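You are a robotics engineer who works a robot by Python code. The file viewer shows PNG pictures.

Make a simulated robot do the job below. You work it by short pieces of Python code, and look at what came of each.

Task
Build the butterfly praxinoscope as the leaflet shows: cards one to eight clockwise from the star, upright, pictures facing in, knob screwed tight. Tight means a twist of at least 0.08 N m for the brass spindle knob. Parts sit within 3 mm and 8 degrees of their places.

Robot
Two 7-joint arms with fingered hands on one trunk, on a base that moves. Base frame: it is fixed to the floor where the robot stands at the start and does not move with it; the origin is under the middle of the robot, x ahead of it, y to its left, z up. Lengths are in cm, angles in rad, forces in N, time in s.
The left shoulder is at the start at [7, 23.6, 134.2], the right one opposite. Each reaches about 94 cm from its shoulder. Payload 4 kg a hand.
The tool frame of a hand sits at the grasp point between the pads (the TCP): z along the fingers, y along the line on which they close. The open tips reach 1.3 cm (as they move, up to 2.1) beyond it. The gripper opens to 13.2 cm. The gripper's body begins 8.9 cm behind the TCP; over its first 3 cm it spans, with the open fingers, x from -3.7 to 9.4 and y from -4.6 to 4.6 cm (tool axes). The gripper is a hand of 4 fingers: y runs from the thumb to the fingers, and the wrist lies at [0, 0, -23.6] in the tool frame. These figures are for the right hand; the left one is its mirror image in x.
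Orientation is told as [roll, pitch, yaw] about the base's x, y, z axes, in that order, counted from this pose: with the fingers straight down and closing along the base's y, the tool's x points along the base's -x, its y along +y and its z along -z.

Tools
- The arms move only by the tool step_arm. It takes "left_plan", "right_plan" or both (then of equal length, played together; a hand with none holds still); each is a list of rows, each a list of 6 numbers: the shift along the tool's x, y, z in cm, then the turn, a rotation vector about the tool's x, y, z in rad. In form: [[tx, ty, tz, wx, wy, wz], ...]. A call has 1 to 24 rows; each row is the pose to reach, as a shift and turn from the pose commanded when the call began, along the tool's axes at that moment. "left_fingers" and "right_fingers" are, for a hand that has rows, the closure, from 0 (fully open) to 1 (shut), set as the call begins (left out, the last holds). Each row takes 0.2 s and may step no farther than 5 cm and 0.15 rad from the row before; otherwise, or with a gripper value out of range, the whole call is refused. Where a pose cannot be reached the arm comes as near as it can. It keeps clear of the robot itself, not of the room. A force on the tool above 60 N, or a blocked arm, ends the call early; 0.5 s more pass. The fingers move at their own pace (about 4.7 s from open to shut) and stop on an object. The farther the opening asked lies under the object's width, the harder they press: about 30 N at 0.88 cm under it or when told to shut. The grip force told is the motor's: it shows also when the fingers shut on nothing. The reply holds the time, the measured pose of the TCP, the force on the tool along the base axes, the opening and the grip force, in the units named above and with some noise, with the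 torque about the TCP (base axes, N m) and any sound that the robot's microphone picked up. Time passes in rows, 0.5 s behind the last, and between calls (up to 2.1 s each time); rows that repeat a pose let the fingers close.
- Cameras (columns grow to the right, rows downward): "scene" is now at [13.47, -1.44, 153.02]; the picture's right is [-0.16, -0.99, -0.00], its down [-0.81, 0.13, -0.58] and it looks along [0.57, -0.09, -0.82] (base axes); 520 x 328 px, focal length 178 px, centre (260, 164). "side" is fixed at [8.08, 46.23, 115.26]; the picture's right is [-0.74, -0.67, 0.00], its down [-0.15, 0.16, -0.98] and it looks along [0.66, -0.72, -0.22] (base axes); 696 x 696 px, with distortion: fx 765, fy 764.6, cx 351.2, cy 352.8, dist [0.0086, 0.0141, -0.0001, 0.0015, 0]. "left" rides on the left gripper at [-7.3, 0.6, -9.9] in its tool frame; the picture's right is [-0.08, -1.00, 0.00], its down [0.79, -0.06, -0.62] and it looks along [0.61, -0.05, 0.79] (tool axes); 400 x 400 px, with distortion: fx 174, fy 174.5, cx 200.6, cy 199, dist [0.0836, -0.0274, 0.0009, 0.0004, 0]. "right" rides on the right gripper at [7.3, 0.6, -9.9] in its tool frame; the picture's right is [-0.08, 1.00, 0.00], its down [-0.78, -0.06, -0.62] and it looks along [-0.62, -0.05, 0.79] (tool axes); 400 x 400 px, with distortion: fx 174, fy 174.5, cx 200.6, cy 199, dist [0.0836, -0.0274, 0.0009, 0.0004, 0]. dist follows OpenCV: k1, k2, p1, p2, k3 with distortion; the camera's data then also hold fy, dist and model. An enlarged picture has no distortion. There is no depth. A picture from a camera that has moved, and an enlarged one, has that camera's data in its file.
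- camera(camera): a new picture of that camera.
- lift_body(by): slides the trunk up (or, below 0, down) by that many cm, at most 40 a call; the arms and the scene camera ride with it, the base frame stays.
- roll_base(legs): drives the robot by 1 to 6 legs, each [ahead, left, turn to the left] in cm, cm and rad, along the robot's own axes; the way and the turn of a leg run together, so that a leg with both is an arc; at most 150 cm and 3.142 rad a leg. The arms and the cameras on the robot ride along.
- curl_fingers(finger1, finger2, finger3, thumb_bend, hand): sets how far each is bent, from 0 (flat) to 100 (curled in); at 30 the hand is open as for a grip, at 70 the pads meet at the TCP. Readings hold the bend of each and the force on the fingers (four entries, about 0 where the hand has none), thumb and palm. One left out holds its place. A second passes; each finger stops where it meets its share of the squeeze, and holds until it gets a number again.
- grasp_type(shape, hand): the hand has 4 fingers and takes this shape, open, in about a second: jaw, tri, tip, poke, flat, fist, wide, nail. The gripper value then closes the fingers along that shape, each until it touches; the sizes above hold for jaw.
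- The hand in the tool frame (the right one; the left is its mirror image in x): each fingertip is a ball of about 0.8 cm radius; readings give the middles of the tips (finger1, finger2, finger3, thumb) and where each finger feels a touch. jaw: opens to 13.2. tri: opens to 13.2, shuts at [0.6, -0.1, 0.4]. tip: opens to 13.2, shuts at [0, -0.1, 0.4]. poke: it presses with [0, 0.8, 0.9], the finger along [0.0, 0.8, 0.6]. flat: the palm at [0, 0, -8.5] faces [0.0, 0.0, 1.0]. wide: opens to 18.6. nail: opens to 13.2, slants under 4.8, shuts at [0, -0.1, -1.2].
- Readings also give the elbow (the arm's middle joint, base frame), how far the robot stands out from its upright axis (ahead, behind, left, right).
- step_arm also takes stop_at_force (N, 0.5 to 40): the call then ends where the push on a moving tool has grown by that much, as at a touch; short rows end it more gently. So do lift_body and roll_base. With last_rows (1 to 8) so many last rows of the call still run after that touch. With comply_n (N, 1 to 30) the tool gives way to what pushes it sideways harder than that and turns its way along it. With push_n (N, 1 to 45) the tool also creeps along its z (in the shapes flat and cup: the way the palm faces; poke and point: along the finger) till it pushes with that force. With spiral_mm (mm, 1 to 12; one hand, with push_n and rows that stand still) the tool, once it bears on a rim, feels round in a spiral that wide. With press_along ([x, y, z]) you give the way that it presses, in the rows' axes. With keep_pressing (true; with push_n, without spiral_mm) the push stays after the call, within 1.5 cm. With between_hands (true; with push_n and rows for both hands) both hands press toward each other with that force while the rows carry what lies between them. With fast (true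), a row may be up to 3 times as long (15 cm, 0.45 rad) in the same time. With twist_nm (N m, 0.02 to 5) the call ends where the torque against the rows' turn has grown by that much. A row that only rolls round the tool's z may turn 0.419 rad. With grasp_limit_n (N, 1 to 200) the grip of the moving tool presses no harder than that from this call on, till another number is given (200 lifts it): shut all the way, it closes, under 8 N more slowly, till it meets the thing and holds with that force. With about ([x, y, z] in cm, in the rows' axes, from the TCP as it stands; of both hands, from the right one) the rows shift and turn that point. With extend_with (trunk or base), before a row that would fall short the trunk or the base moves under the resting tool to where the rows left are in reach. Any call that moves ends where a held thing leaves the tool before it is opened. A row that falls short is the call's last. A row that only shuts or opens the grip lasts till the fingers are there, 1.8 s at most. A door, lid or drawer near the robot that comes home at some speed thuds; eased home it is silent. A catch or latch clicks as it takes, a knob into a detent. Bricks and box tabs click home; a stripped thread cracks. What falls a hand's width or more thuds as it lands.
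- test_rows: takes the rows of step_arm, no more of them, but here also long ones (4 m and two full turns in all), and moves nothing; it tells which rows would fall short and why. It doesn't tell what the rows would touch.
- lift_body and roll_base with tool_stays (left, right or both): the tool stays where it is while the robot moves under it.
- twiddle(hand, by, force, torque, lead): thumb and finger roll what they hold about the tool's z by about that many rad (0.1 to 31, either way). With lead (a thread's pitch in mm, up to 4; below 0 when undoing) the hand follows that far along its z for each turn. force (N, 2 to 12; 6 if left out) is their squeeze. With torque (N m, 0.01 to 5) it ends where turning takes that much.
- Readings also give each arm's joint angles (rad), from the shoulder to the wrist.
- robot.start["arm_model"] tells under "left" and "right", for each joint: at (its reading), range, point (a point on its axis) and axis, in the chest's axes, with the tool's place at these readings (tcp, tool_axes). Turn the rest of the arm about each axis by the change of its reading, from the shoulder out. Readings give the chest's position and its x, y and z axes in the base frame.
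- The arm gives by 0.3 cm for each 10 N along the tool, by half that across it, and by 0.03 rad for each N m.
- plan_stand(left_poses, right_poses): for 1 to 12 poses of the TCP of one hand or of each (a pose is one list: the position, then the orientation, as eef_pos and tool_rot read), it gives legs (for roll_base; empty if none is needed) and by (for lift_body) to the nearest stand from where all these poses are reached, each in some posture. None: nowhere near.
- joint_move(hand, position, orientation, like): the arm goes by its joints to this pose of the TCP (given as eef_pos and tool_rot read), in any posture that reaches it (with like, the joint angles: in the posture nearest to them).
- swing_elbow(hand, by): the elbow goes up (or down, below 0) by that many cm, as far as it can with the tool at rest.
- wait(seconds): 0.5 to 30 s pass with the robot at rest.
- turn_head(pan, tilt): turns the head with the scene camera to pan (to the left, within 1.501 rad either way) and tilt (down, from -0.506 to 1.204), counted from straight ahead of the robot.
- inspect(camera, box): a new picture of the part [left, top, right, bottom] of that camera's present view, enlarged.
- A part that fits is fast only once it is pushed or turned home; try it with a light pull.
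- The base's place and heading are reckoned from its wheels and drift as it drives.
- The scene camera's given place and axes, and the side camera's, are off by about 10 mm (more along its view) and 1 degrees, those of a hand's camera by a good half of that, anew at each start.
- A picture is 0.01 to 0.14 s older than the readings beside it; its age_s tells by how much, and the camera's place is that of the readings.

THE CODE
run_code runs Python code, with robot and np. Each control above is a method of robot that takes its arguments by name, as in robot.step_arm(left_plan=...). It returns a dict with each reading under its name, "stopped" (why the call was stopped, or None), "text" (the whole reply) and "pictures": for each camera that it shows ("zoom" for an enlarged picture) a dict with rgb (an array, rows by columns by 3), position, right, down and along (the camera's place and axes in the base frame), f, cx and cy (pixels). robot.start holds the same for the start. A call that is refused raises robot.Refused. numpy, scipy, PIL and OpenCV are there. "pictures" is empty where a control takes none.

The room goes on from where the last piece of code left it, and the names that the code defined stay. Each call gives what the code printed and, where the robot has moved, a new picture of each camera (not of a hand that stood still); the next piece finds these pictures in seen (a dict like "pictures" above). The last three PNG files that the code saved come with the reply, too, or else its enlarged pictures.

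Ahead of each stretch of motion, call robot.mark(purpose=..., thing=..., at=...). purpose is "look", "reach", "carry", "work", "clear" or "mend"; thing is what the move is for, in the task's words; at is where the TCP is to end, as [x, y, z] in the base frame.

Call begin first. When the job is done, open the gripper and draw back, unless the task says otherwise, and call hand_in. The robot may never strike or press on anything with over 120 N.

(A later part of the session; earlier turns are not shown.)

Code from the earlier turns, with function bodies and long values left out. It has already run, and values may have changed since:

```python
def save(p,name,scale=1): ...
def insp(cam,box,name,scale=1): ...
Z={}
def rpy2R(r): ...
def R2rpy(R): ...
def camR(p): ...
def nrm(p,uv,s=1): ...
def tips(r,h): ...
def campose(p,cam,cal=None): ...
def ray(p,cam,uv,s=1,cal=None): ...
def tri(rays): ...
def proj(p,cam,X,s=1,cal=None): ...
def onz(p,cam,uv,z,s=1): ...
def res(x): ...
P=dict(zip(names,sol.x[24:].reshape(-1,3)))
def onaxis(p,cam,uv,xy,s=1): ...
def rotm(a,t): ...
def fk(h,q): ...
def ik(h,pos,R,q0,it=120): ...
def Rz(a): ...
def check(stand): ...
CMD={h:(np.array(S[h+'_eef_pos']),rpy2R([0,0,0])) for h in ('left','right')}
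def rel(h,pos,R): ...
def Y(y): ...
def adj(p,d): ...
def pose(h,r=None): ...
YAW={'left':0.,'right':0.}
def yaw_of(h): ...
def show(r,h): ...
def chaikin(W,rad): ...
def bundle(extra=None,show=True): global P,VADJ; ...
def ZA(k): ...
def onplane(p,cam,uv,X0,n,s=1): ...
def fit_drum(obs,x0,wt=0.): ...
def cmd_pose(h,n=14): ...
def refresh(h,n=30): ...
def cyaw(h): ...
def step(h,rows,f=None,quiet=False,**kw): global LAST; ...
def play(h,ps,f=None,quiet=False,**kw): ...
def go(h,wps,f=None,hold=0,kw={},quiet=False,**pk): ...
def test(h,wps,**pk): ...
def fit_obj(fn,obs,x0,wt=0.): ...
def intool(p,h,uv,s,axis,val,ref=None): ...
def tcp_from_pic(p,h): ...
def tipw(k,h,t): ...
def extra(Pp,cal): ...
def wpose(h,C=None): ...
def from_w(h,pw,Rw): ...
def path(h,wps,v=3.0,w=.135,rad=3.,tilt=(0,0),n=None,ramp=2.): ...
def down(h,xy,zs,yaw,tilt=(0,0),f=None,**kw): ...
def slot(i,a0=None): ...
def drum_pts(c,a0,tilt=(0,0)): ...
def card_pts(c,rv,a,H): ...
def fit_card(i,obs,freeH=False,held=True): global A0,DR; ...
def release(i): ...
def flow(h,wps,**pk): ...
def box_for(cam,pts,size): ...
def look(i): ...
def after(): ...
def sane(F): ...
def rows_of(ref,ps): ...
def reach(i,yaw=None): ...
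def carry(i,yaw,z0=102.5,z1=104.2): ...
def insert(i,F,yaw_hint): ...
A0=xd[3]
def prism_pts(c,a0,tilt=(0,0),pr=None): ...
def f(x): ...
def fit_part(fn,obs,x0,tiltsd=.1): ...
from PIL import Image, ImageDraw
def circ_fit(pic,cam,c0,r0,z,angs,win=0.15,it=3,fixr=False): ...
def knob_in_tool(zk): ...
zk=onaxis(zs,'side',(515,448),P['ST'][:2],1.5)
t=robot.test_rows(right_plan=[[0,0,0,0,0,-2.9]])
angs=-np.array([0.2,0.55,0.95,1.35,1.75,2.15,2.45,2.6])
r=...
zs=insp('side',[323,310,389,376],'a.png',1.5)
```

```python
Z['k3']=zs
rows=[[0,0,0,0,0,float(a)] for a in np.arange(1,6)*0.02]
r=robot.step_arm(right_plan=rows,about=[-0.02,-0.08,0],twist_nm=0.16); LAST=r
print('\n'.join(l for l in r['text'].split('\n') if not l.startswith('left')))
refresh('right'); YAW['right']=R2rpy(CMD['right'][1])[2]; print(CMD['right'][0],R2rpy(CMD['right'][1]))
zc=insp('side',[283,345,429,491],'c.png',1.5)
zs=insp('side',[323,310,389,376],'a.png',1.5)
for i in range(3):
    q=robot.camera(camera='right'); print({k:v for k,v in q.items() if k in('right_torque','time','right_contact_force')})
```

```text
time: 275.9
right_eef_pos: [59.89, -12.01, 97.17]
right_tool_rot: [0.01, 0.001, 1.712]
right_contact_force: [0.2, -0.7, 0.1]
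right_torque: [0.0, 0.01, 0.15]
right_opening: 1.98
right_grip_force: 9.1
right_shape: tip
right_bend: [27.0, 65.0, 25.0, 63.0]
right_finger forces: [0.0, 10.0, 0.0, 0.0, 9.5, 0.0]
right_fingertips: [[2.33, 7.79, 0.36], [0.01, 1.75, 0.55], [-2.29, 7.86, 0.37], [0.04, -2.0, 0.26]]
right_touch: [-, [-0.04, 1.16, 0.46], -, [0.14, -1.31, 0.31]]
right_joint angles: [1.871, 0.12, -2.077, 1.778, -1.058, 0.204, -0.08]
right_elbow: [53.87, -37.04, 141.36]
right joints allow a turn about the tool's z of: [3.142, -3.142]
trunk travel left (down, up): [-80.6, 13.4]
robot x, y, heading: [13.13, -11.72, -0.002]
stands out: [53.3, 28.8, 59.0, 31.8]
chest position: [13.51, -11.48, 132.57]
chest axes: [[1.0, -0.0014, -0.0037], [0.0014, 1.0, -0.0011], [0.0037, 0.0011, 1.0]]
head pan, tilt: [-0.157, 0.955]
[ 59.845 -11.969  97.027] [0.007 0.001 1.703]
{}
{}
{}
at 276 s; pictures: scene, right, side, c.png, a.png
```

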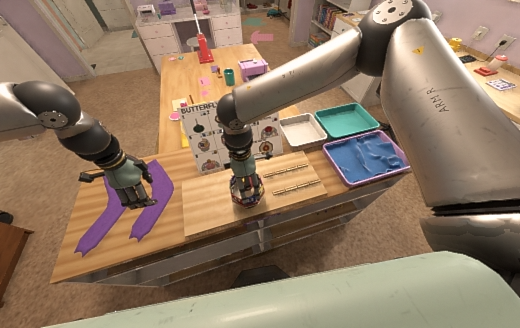

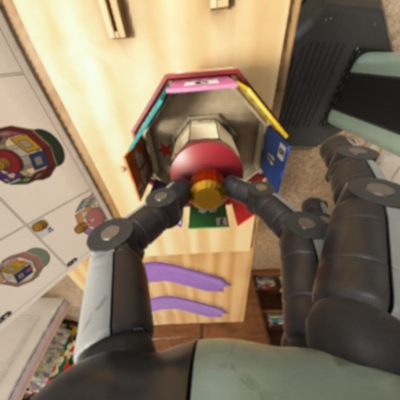

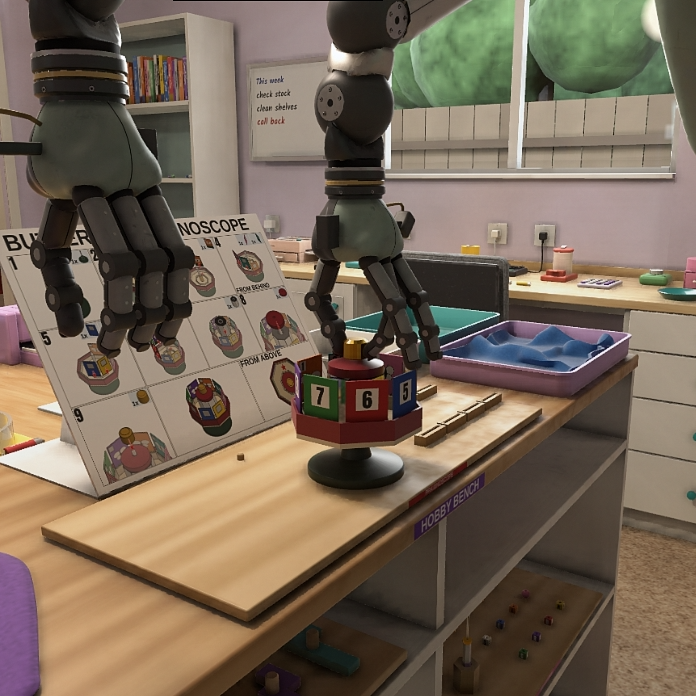

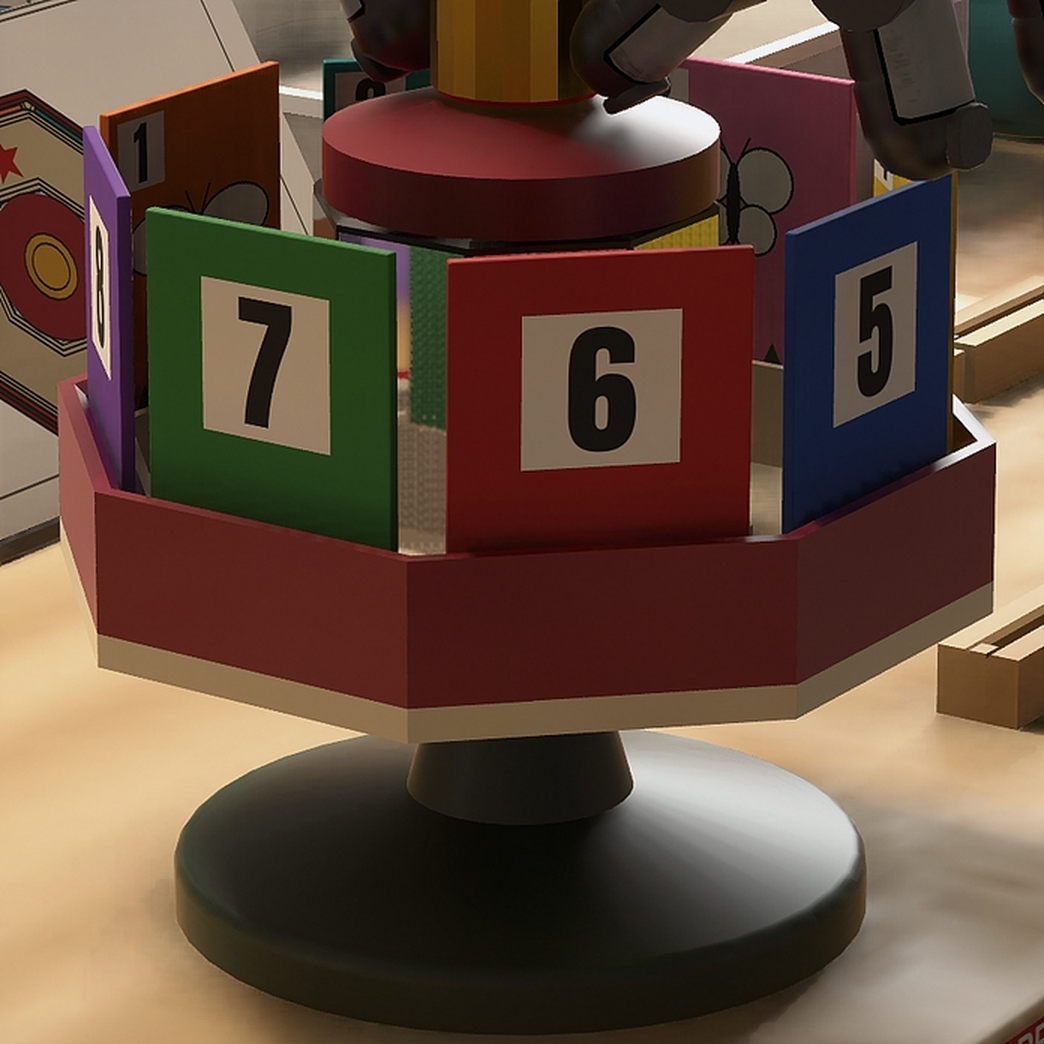

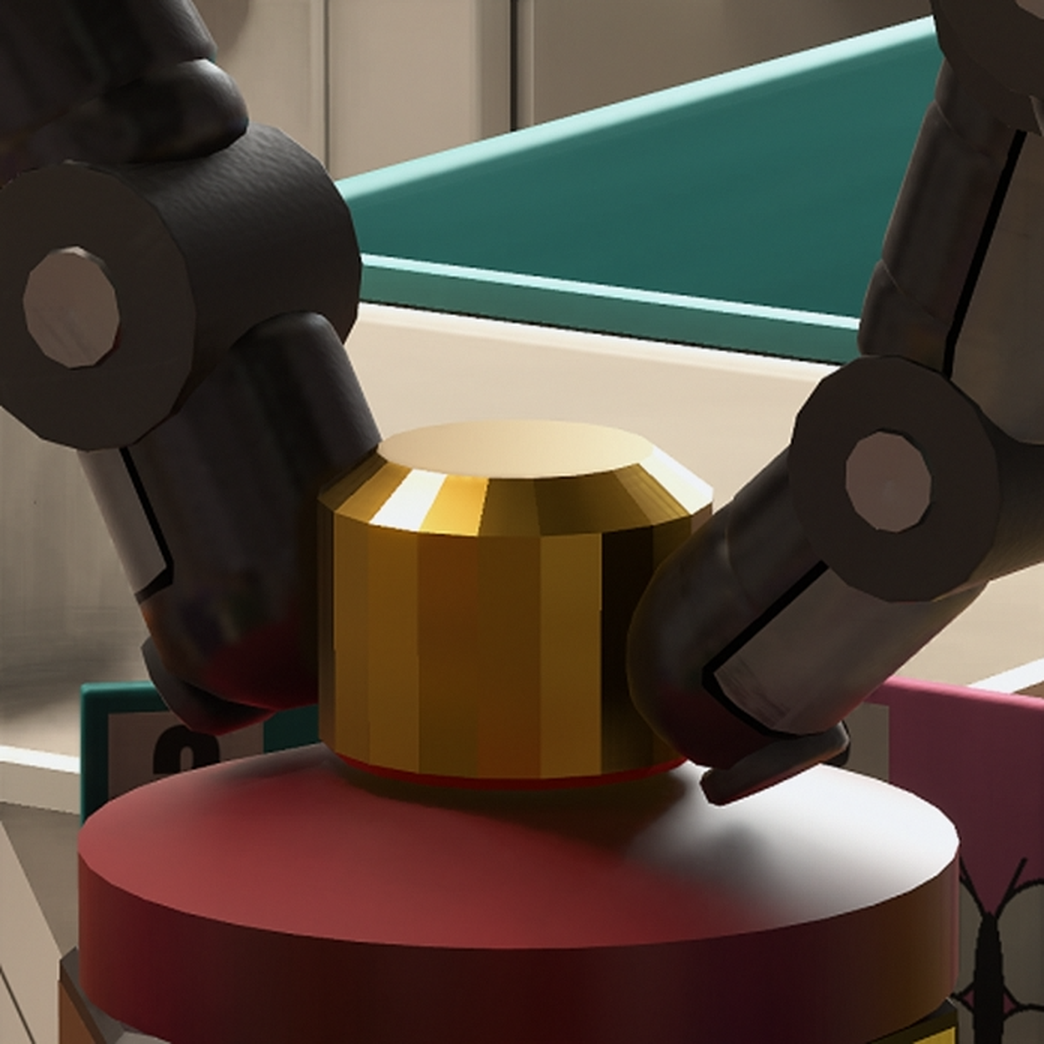

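```python
r=robot.wait(seconds=0.5); LAST=r
print({k:v for k,v in r.items() if k.startswith('right') and ('torque' in k or 'force' in k)}, r['stopped'])
```

```text
{'right_contact_force': [0.5, -1.4, 0.4], 'right_mean force': [-0.14, -0.9, 0.1], 'right_torque': [-0.04, 0.06, 0.17], 'right_grip_force': 9.5, 'right_finger forces': [0.0, 9.8, 0.1, 0.1, 9.6, 0.0]} None
at 276 s; pictures: scene, side
```

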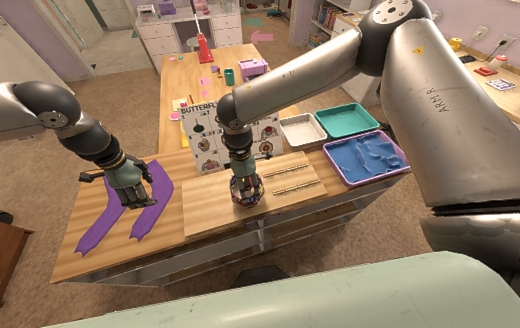

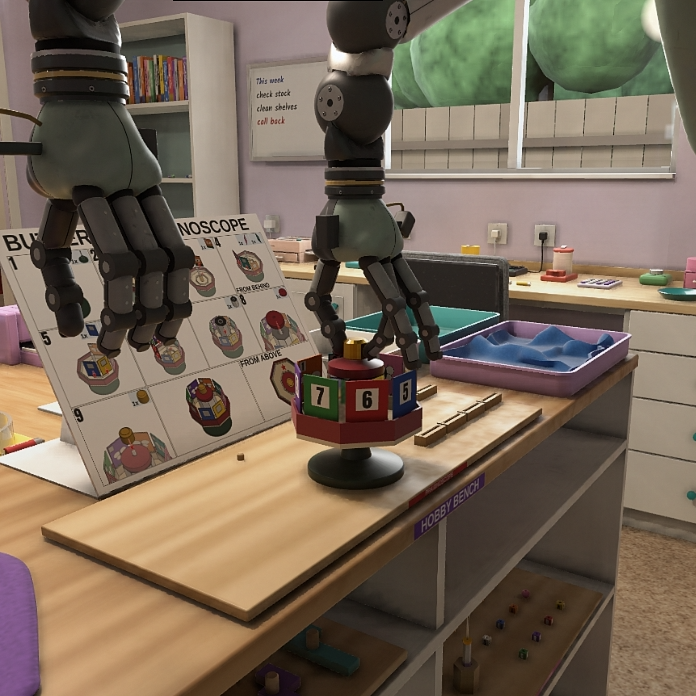

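```python
robot.mark(purpose='clear',thing='brass spindle knob',at=[54,-36,107])
r=robot.step_arm(right_plan=[[0,0,0,0,0,0]]*2,right_fingers=0.66); LAST=r
show(r,'right'); refresh('right'); YAW['right']=R2rpy(CMD['right'][1])[2]
if r['right_opening']>3.3 and max(r['right_finger forces'])<0.5:
    p=wpose('right')[0]
    r=down('right',p[:2],[97.5,99,101,103,104.3],1.7,f=0.45)
zr=insp('right',[120,40,280,200],'b.png',2.5)
zs=insp('side',[323,310,389,376],'a.png',1.5)
```

```text
t 278.3 stopped None
   right_eef_pos: [59.89, -11.99, 97.2]
   right_tool_rot: [0.009, 0.001, 1.707]
   right_contact_force: [0.0, -0.8, 0.1]
   right_mean force: [-0.15, -0.09, -0.34]
   right_torque: [0.01, 0.0, 0.02]
   right_opening: 4.33
   right_grip_force: 0.1
   right_shape: tip
   right_bend: [1.0, 57.0, 3.0, 57.0]
   right_finger forces: [0.0, 0.0, 0.0, 0.1, 0.1, 0.0]
   right_fingertips: [[2.31, 10.23, -1.21], [0.0, 2.98, 0.62], [-2.23, 9.92, -1.03], [-0.07, -3.2, 0.38]]
   right_joint angles: [1.869, 0.122, -2.077, 1.778, -1.058, 0.204, -0.077]
   right_elbow: [53.87, -37.04, 141.36]
   right joints allow a turn about the tool's z of: [3.142, -3.142]
t 279.7 stopped None
   right_eef_pos: [59.98, -12.07, 104.85]
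   right_tool_rot: [0.002, 0.003, 1.698]
   right_contact_force: [0.1, 0.8, 0.6]
   right_torque: [0.01, 0.01, 0.0]
   right_opening: 7.27
   right_grip_force: 0.1
   right_shape: tip
   right_bend: [1.0, 48.0, 1.0, 48.0]
   right_finger forces: [0.0, 0.0, 0.1, 0.1, 0.0, 0.0]
   right_fingertips: [[2.31, 10.23, -1.21], [0.09, 4.35, 0.64], [-2.28, 10.34, -1.22], [-0.03, -4.6, 0.36]]
   right_joint angles: [1.998, 0.166, -1.977, 1.827, -1.148, 0.325, -0.054]
   right_elbow: [52.19, -38.38, 145.9]
   right joints allow a turn about the tool's z of: [3.142, -3.142]
   cmd [ 59.8   -12.002 104.72 ] [0.  0.  1.7]
at 280 s; pictures: scene, right, side, b.png, a.png
```

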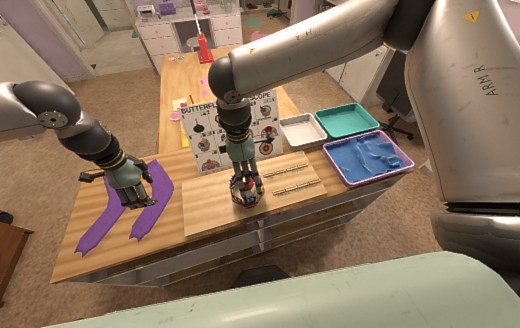

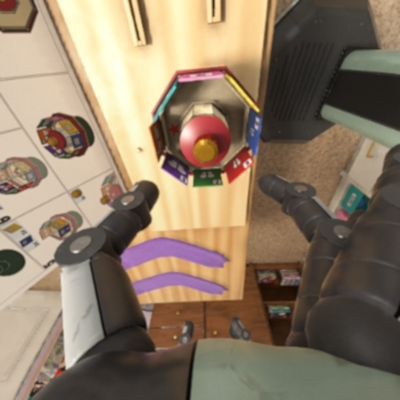

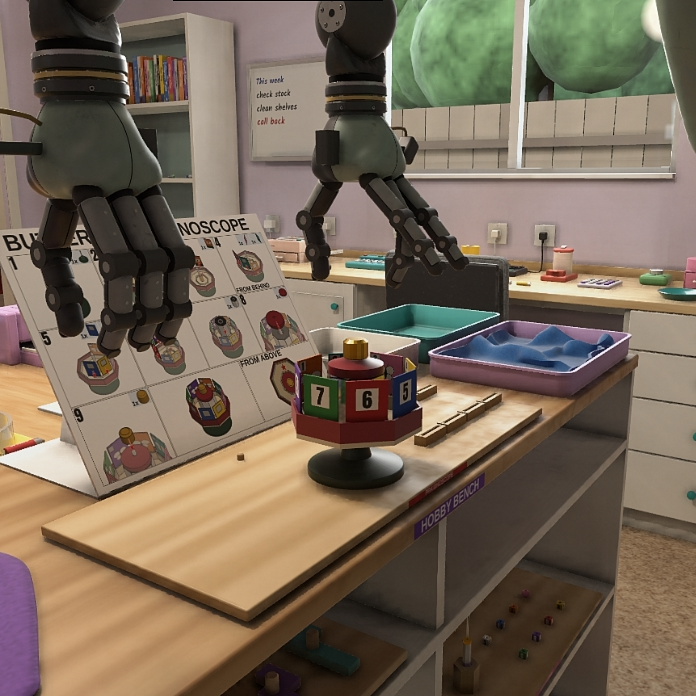

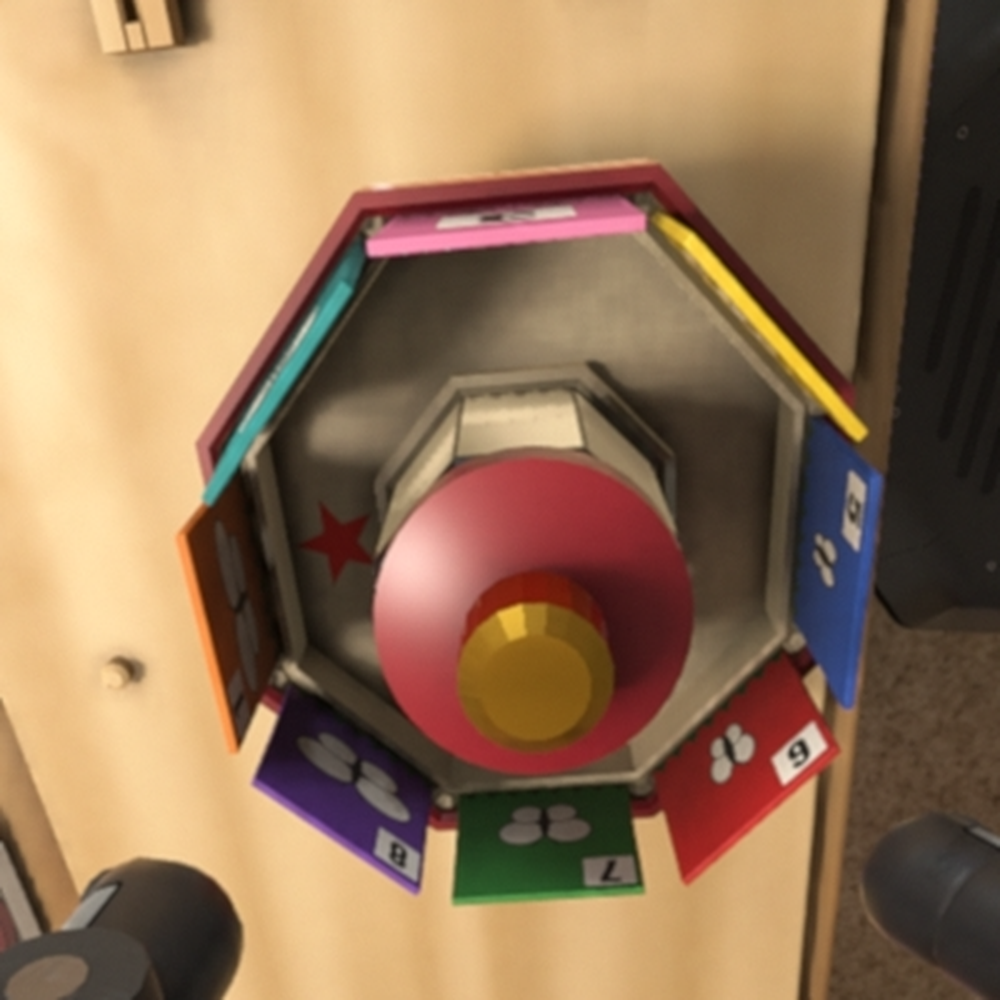

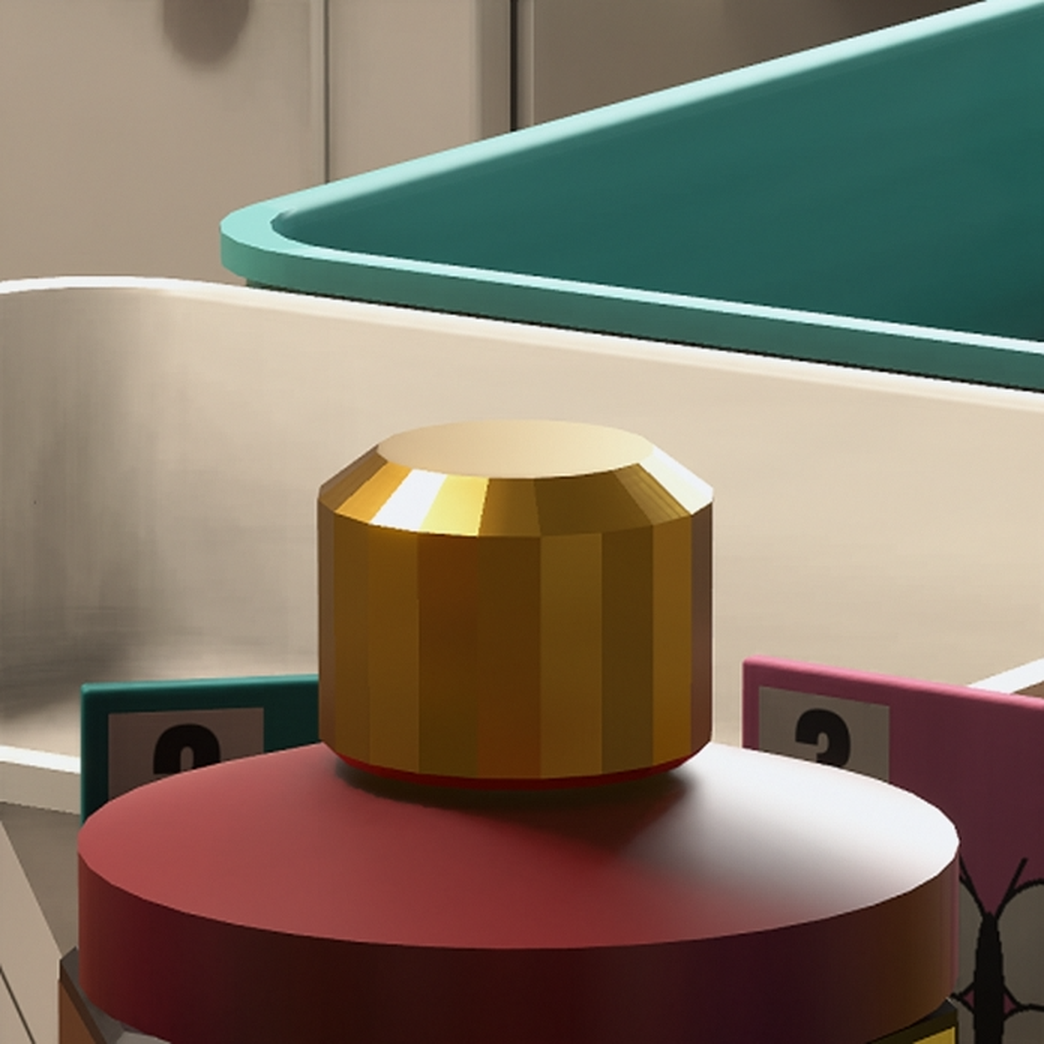

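```python
Z['top']=zr
r=flow('right',[[58.5,-18,106.5,1.75],[54,-36,107,1.9]])
zs=insp('side',[283,330,429,476],'a.png',1.5)
zsc=insp('scene',[205,155,292,215],'c.png',2)
def overlay(pic,cam,s,name,c):
    im=Image.fromarray(pic['rgb']); im=im.resize((int(im.width*s),int(im.height*s)),Image.LANCZOS); d=ImageDraw.Draw(im)
    for k in range(8):
        a=A0-k*np.pi/4; n=np.array([np.cos(a),np.sin(a)]); t=np.array([-n[1],n[0]])
        for sg in(-1,1):
            u,v=proj(pic,cam,np.r_[c+5.96*n+sg*2.1*t,94.9],s); d.ellipse([u-4,v-4,u+4,v+4],outline=(255,255,255),width=2)
    im.save(name)
overlay(zs,'side',1.5,'a.png',P['ST'][:2])
ck=onz(Z['top'],'right',(537,683),97.74,2.5)[:2]; print(ck)
overlay(Z['top'],'right',2.5,'b.png',ck)
```

```text
t 282.8 stopped None
   right_eef_pos: [53.87, -36.21, 107.53]
   right_tool_rot: [0.001, 0.0, 1.901]
   right_contact_force: [0.1, -0.7, -1.3]
   right_torque: [0.01, 0.01, -0.01]
   right_opening: 7.27
   right_grip_force: 0.0
   right_shape: tip
   right_bend: [1.0, 48.0, 1.0, 48.0]
   right_finger forces: [0.1, 0.1, 0.1, 0.1, 0.0, 0.0]
   right_fingertips: [[2.31, 10.23, -1.21], [0.09, 4.35, 0.64], [-2.28, 10.34, -1.22], [-0.03, -4.6, 0.36]]
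   right_joint angles: [2.253, 0.869, -2.185, 2.295, -1.243, 0.272, -0.565]
   right_elbow: [39.93, -60.2, 146.64]
   right joints allow a turn about the tool's z of: [3.491, -2.443]
   cmd [ 53.924 -36.026 107.42 ] [0.  0.  1.9]
[ 59.824 -11.97 ]
at 283 s; pictures: scene, right, side, c.png, a.png, b.png
```

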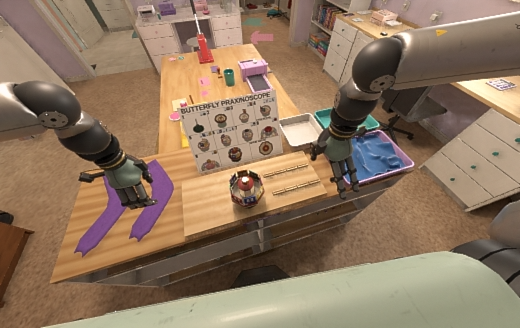

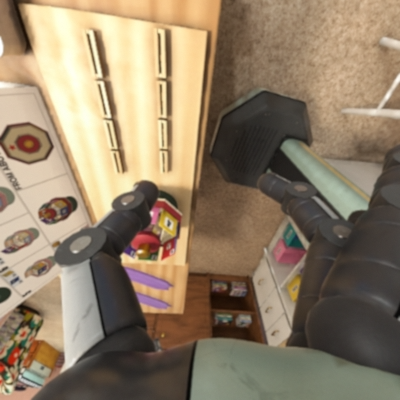

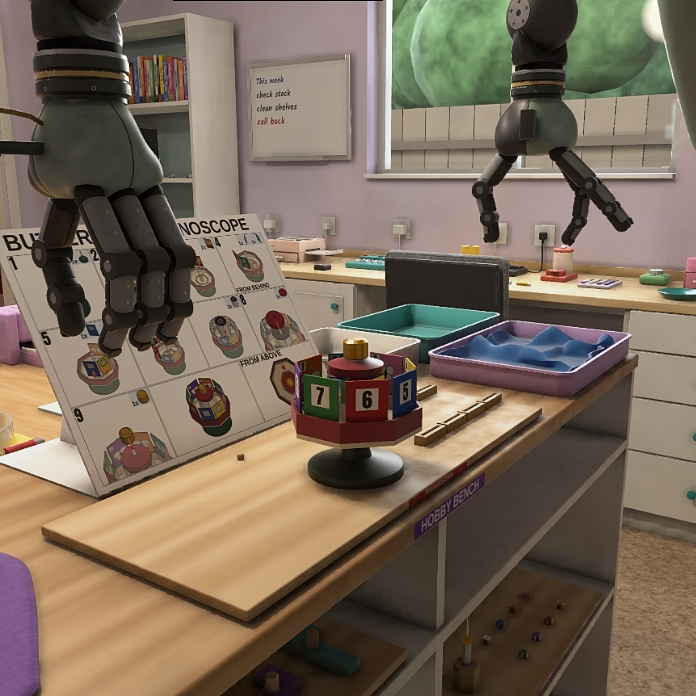

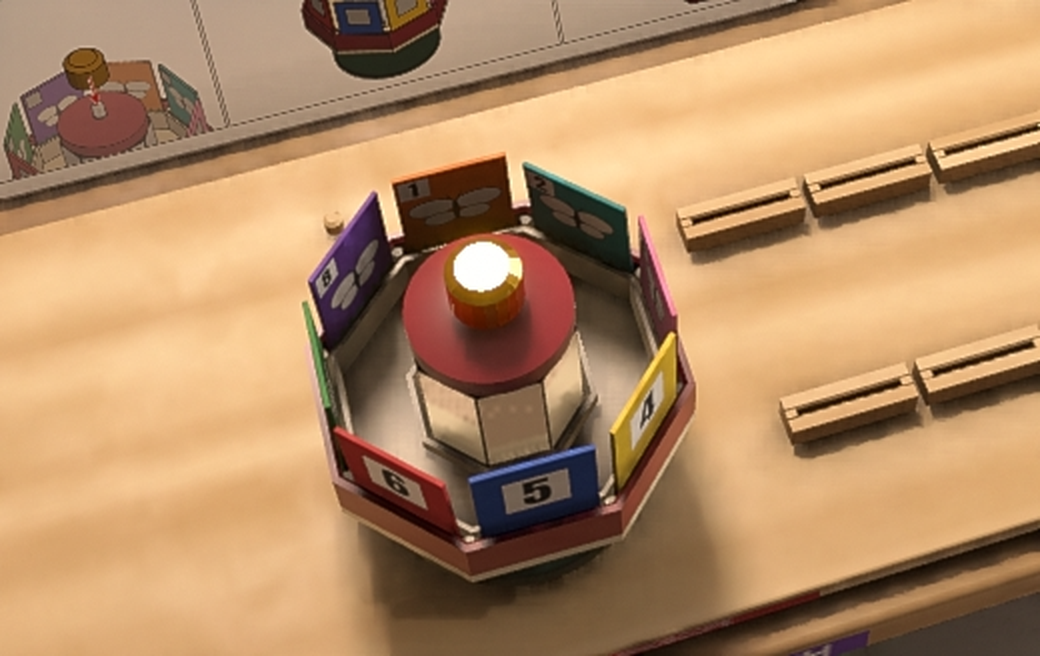

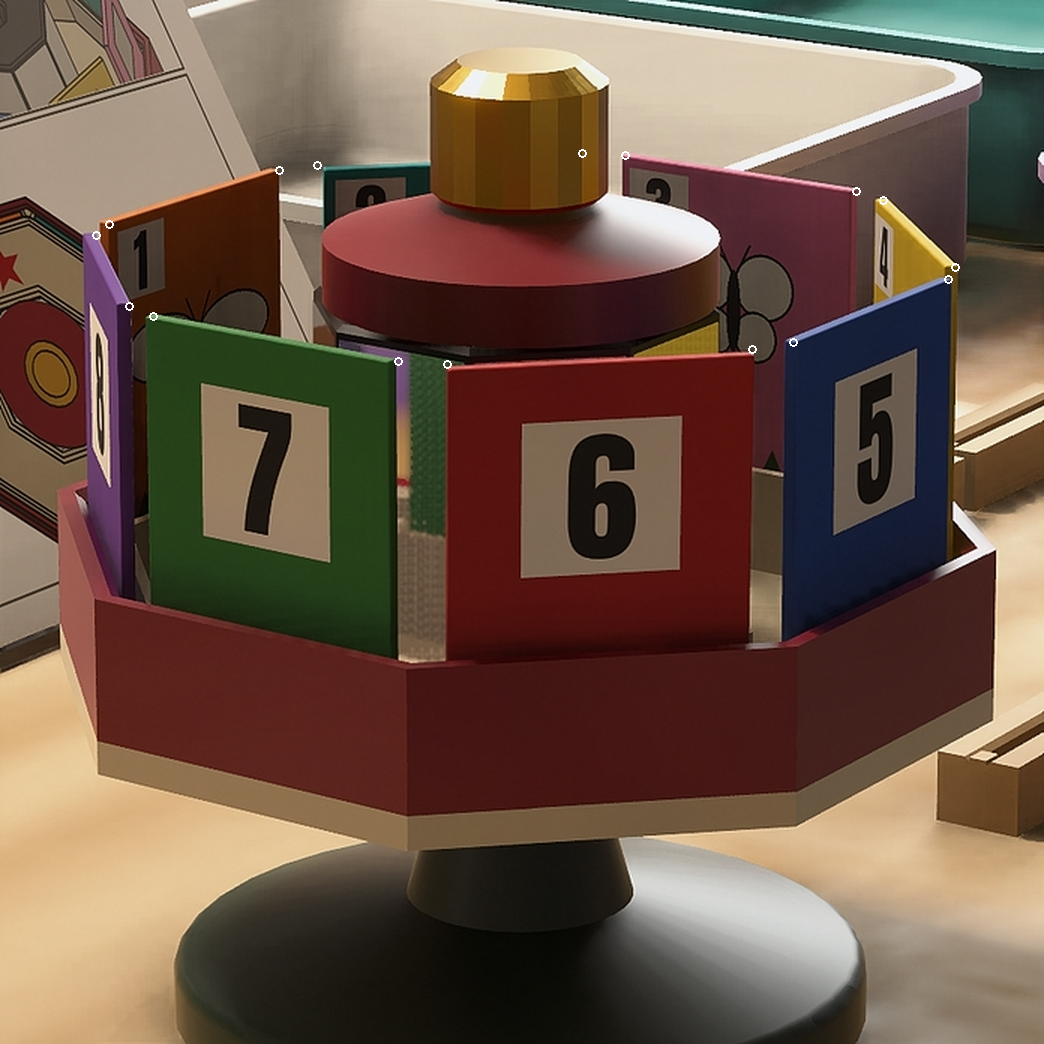

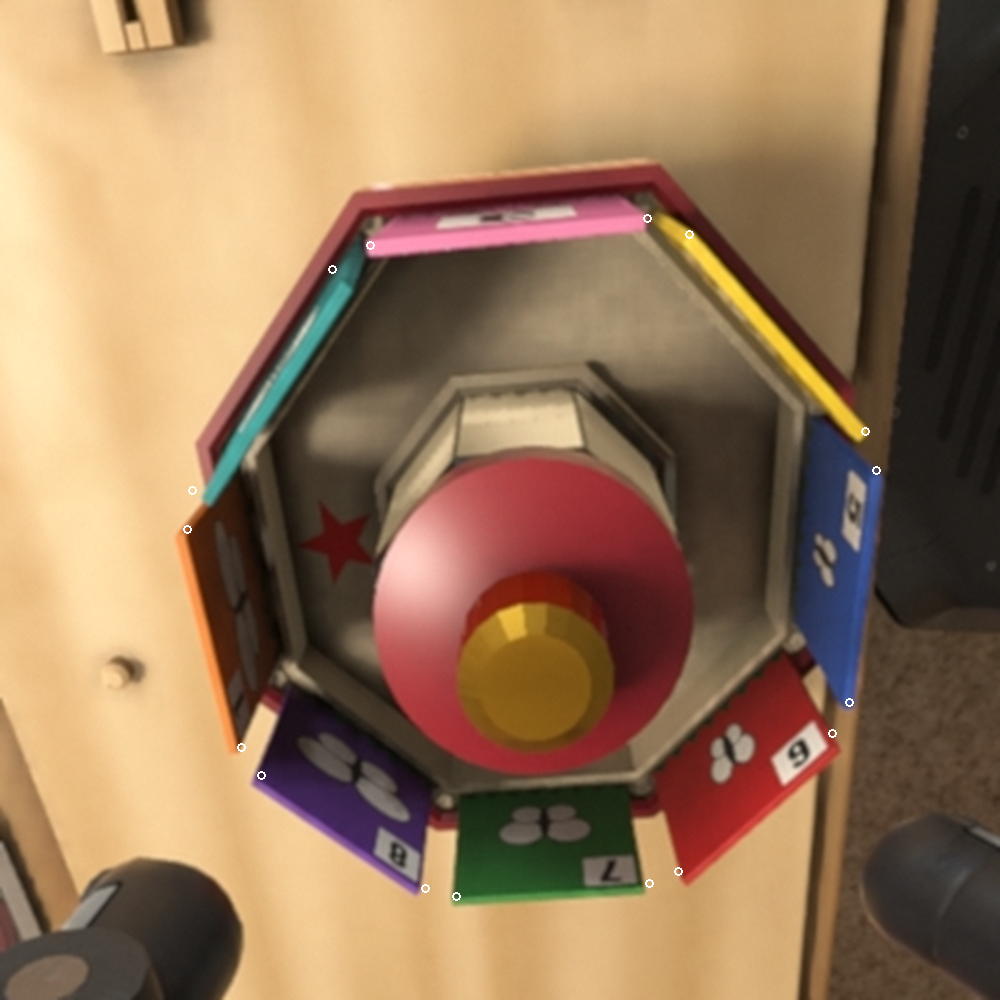

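Request:
hand_in()

```text
Handed in.
```

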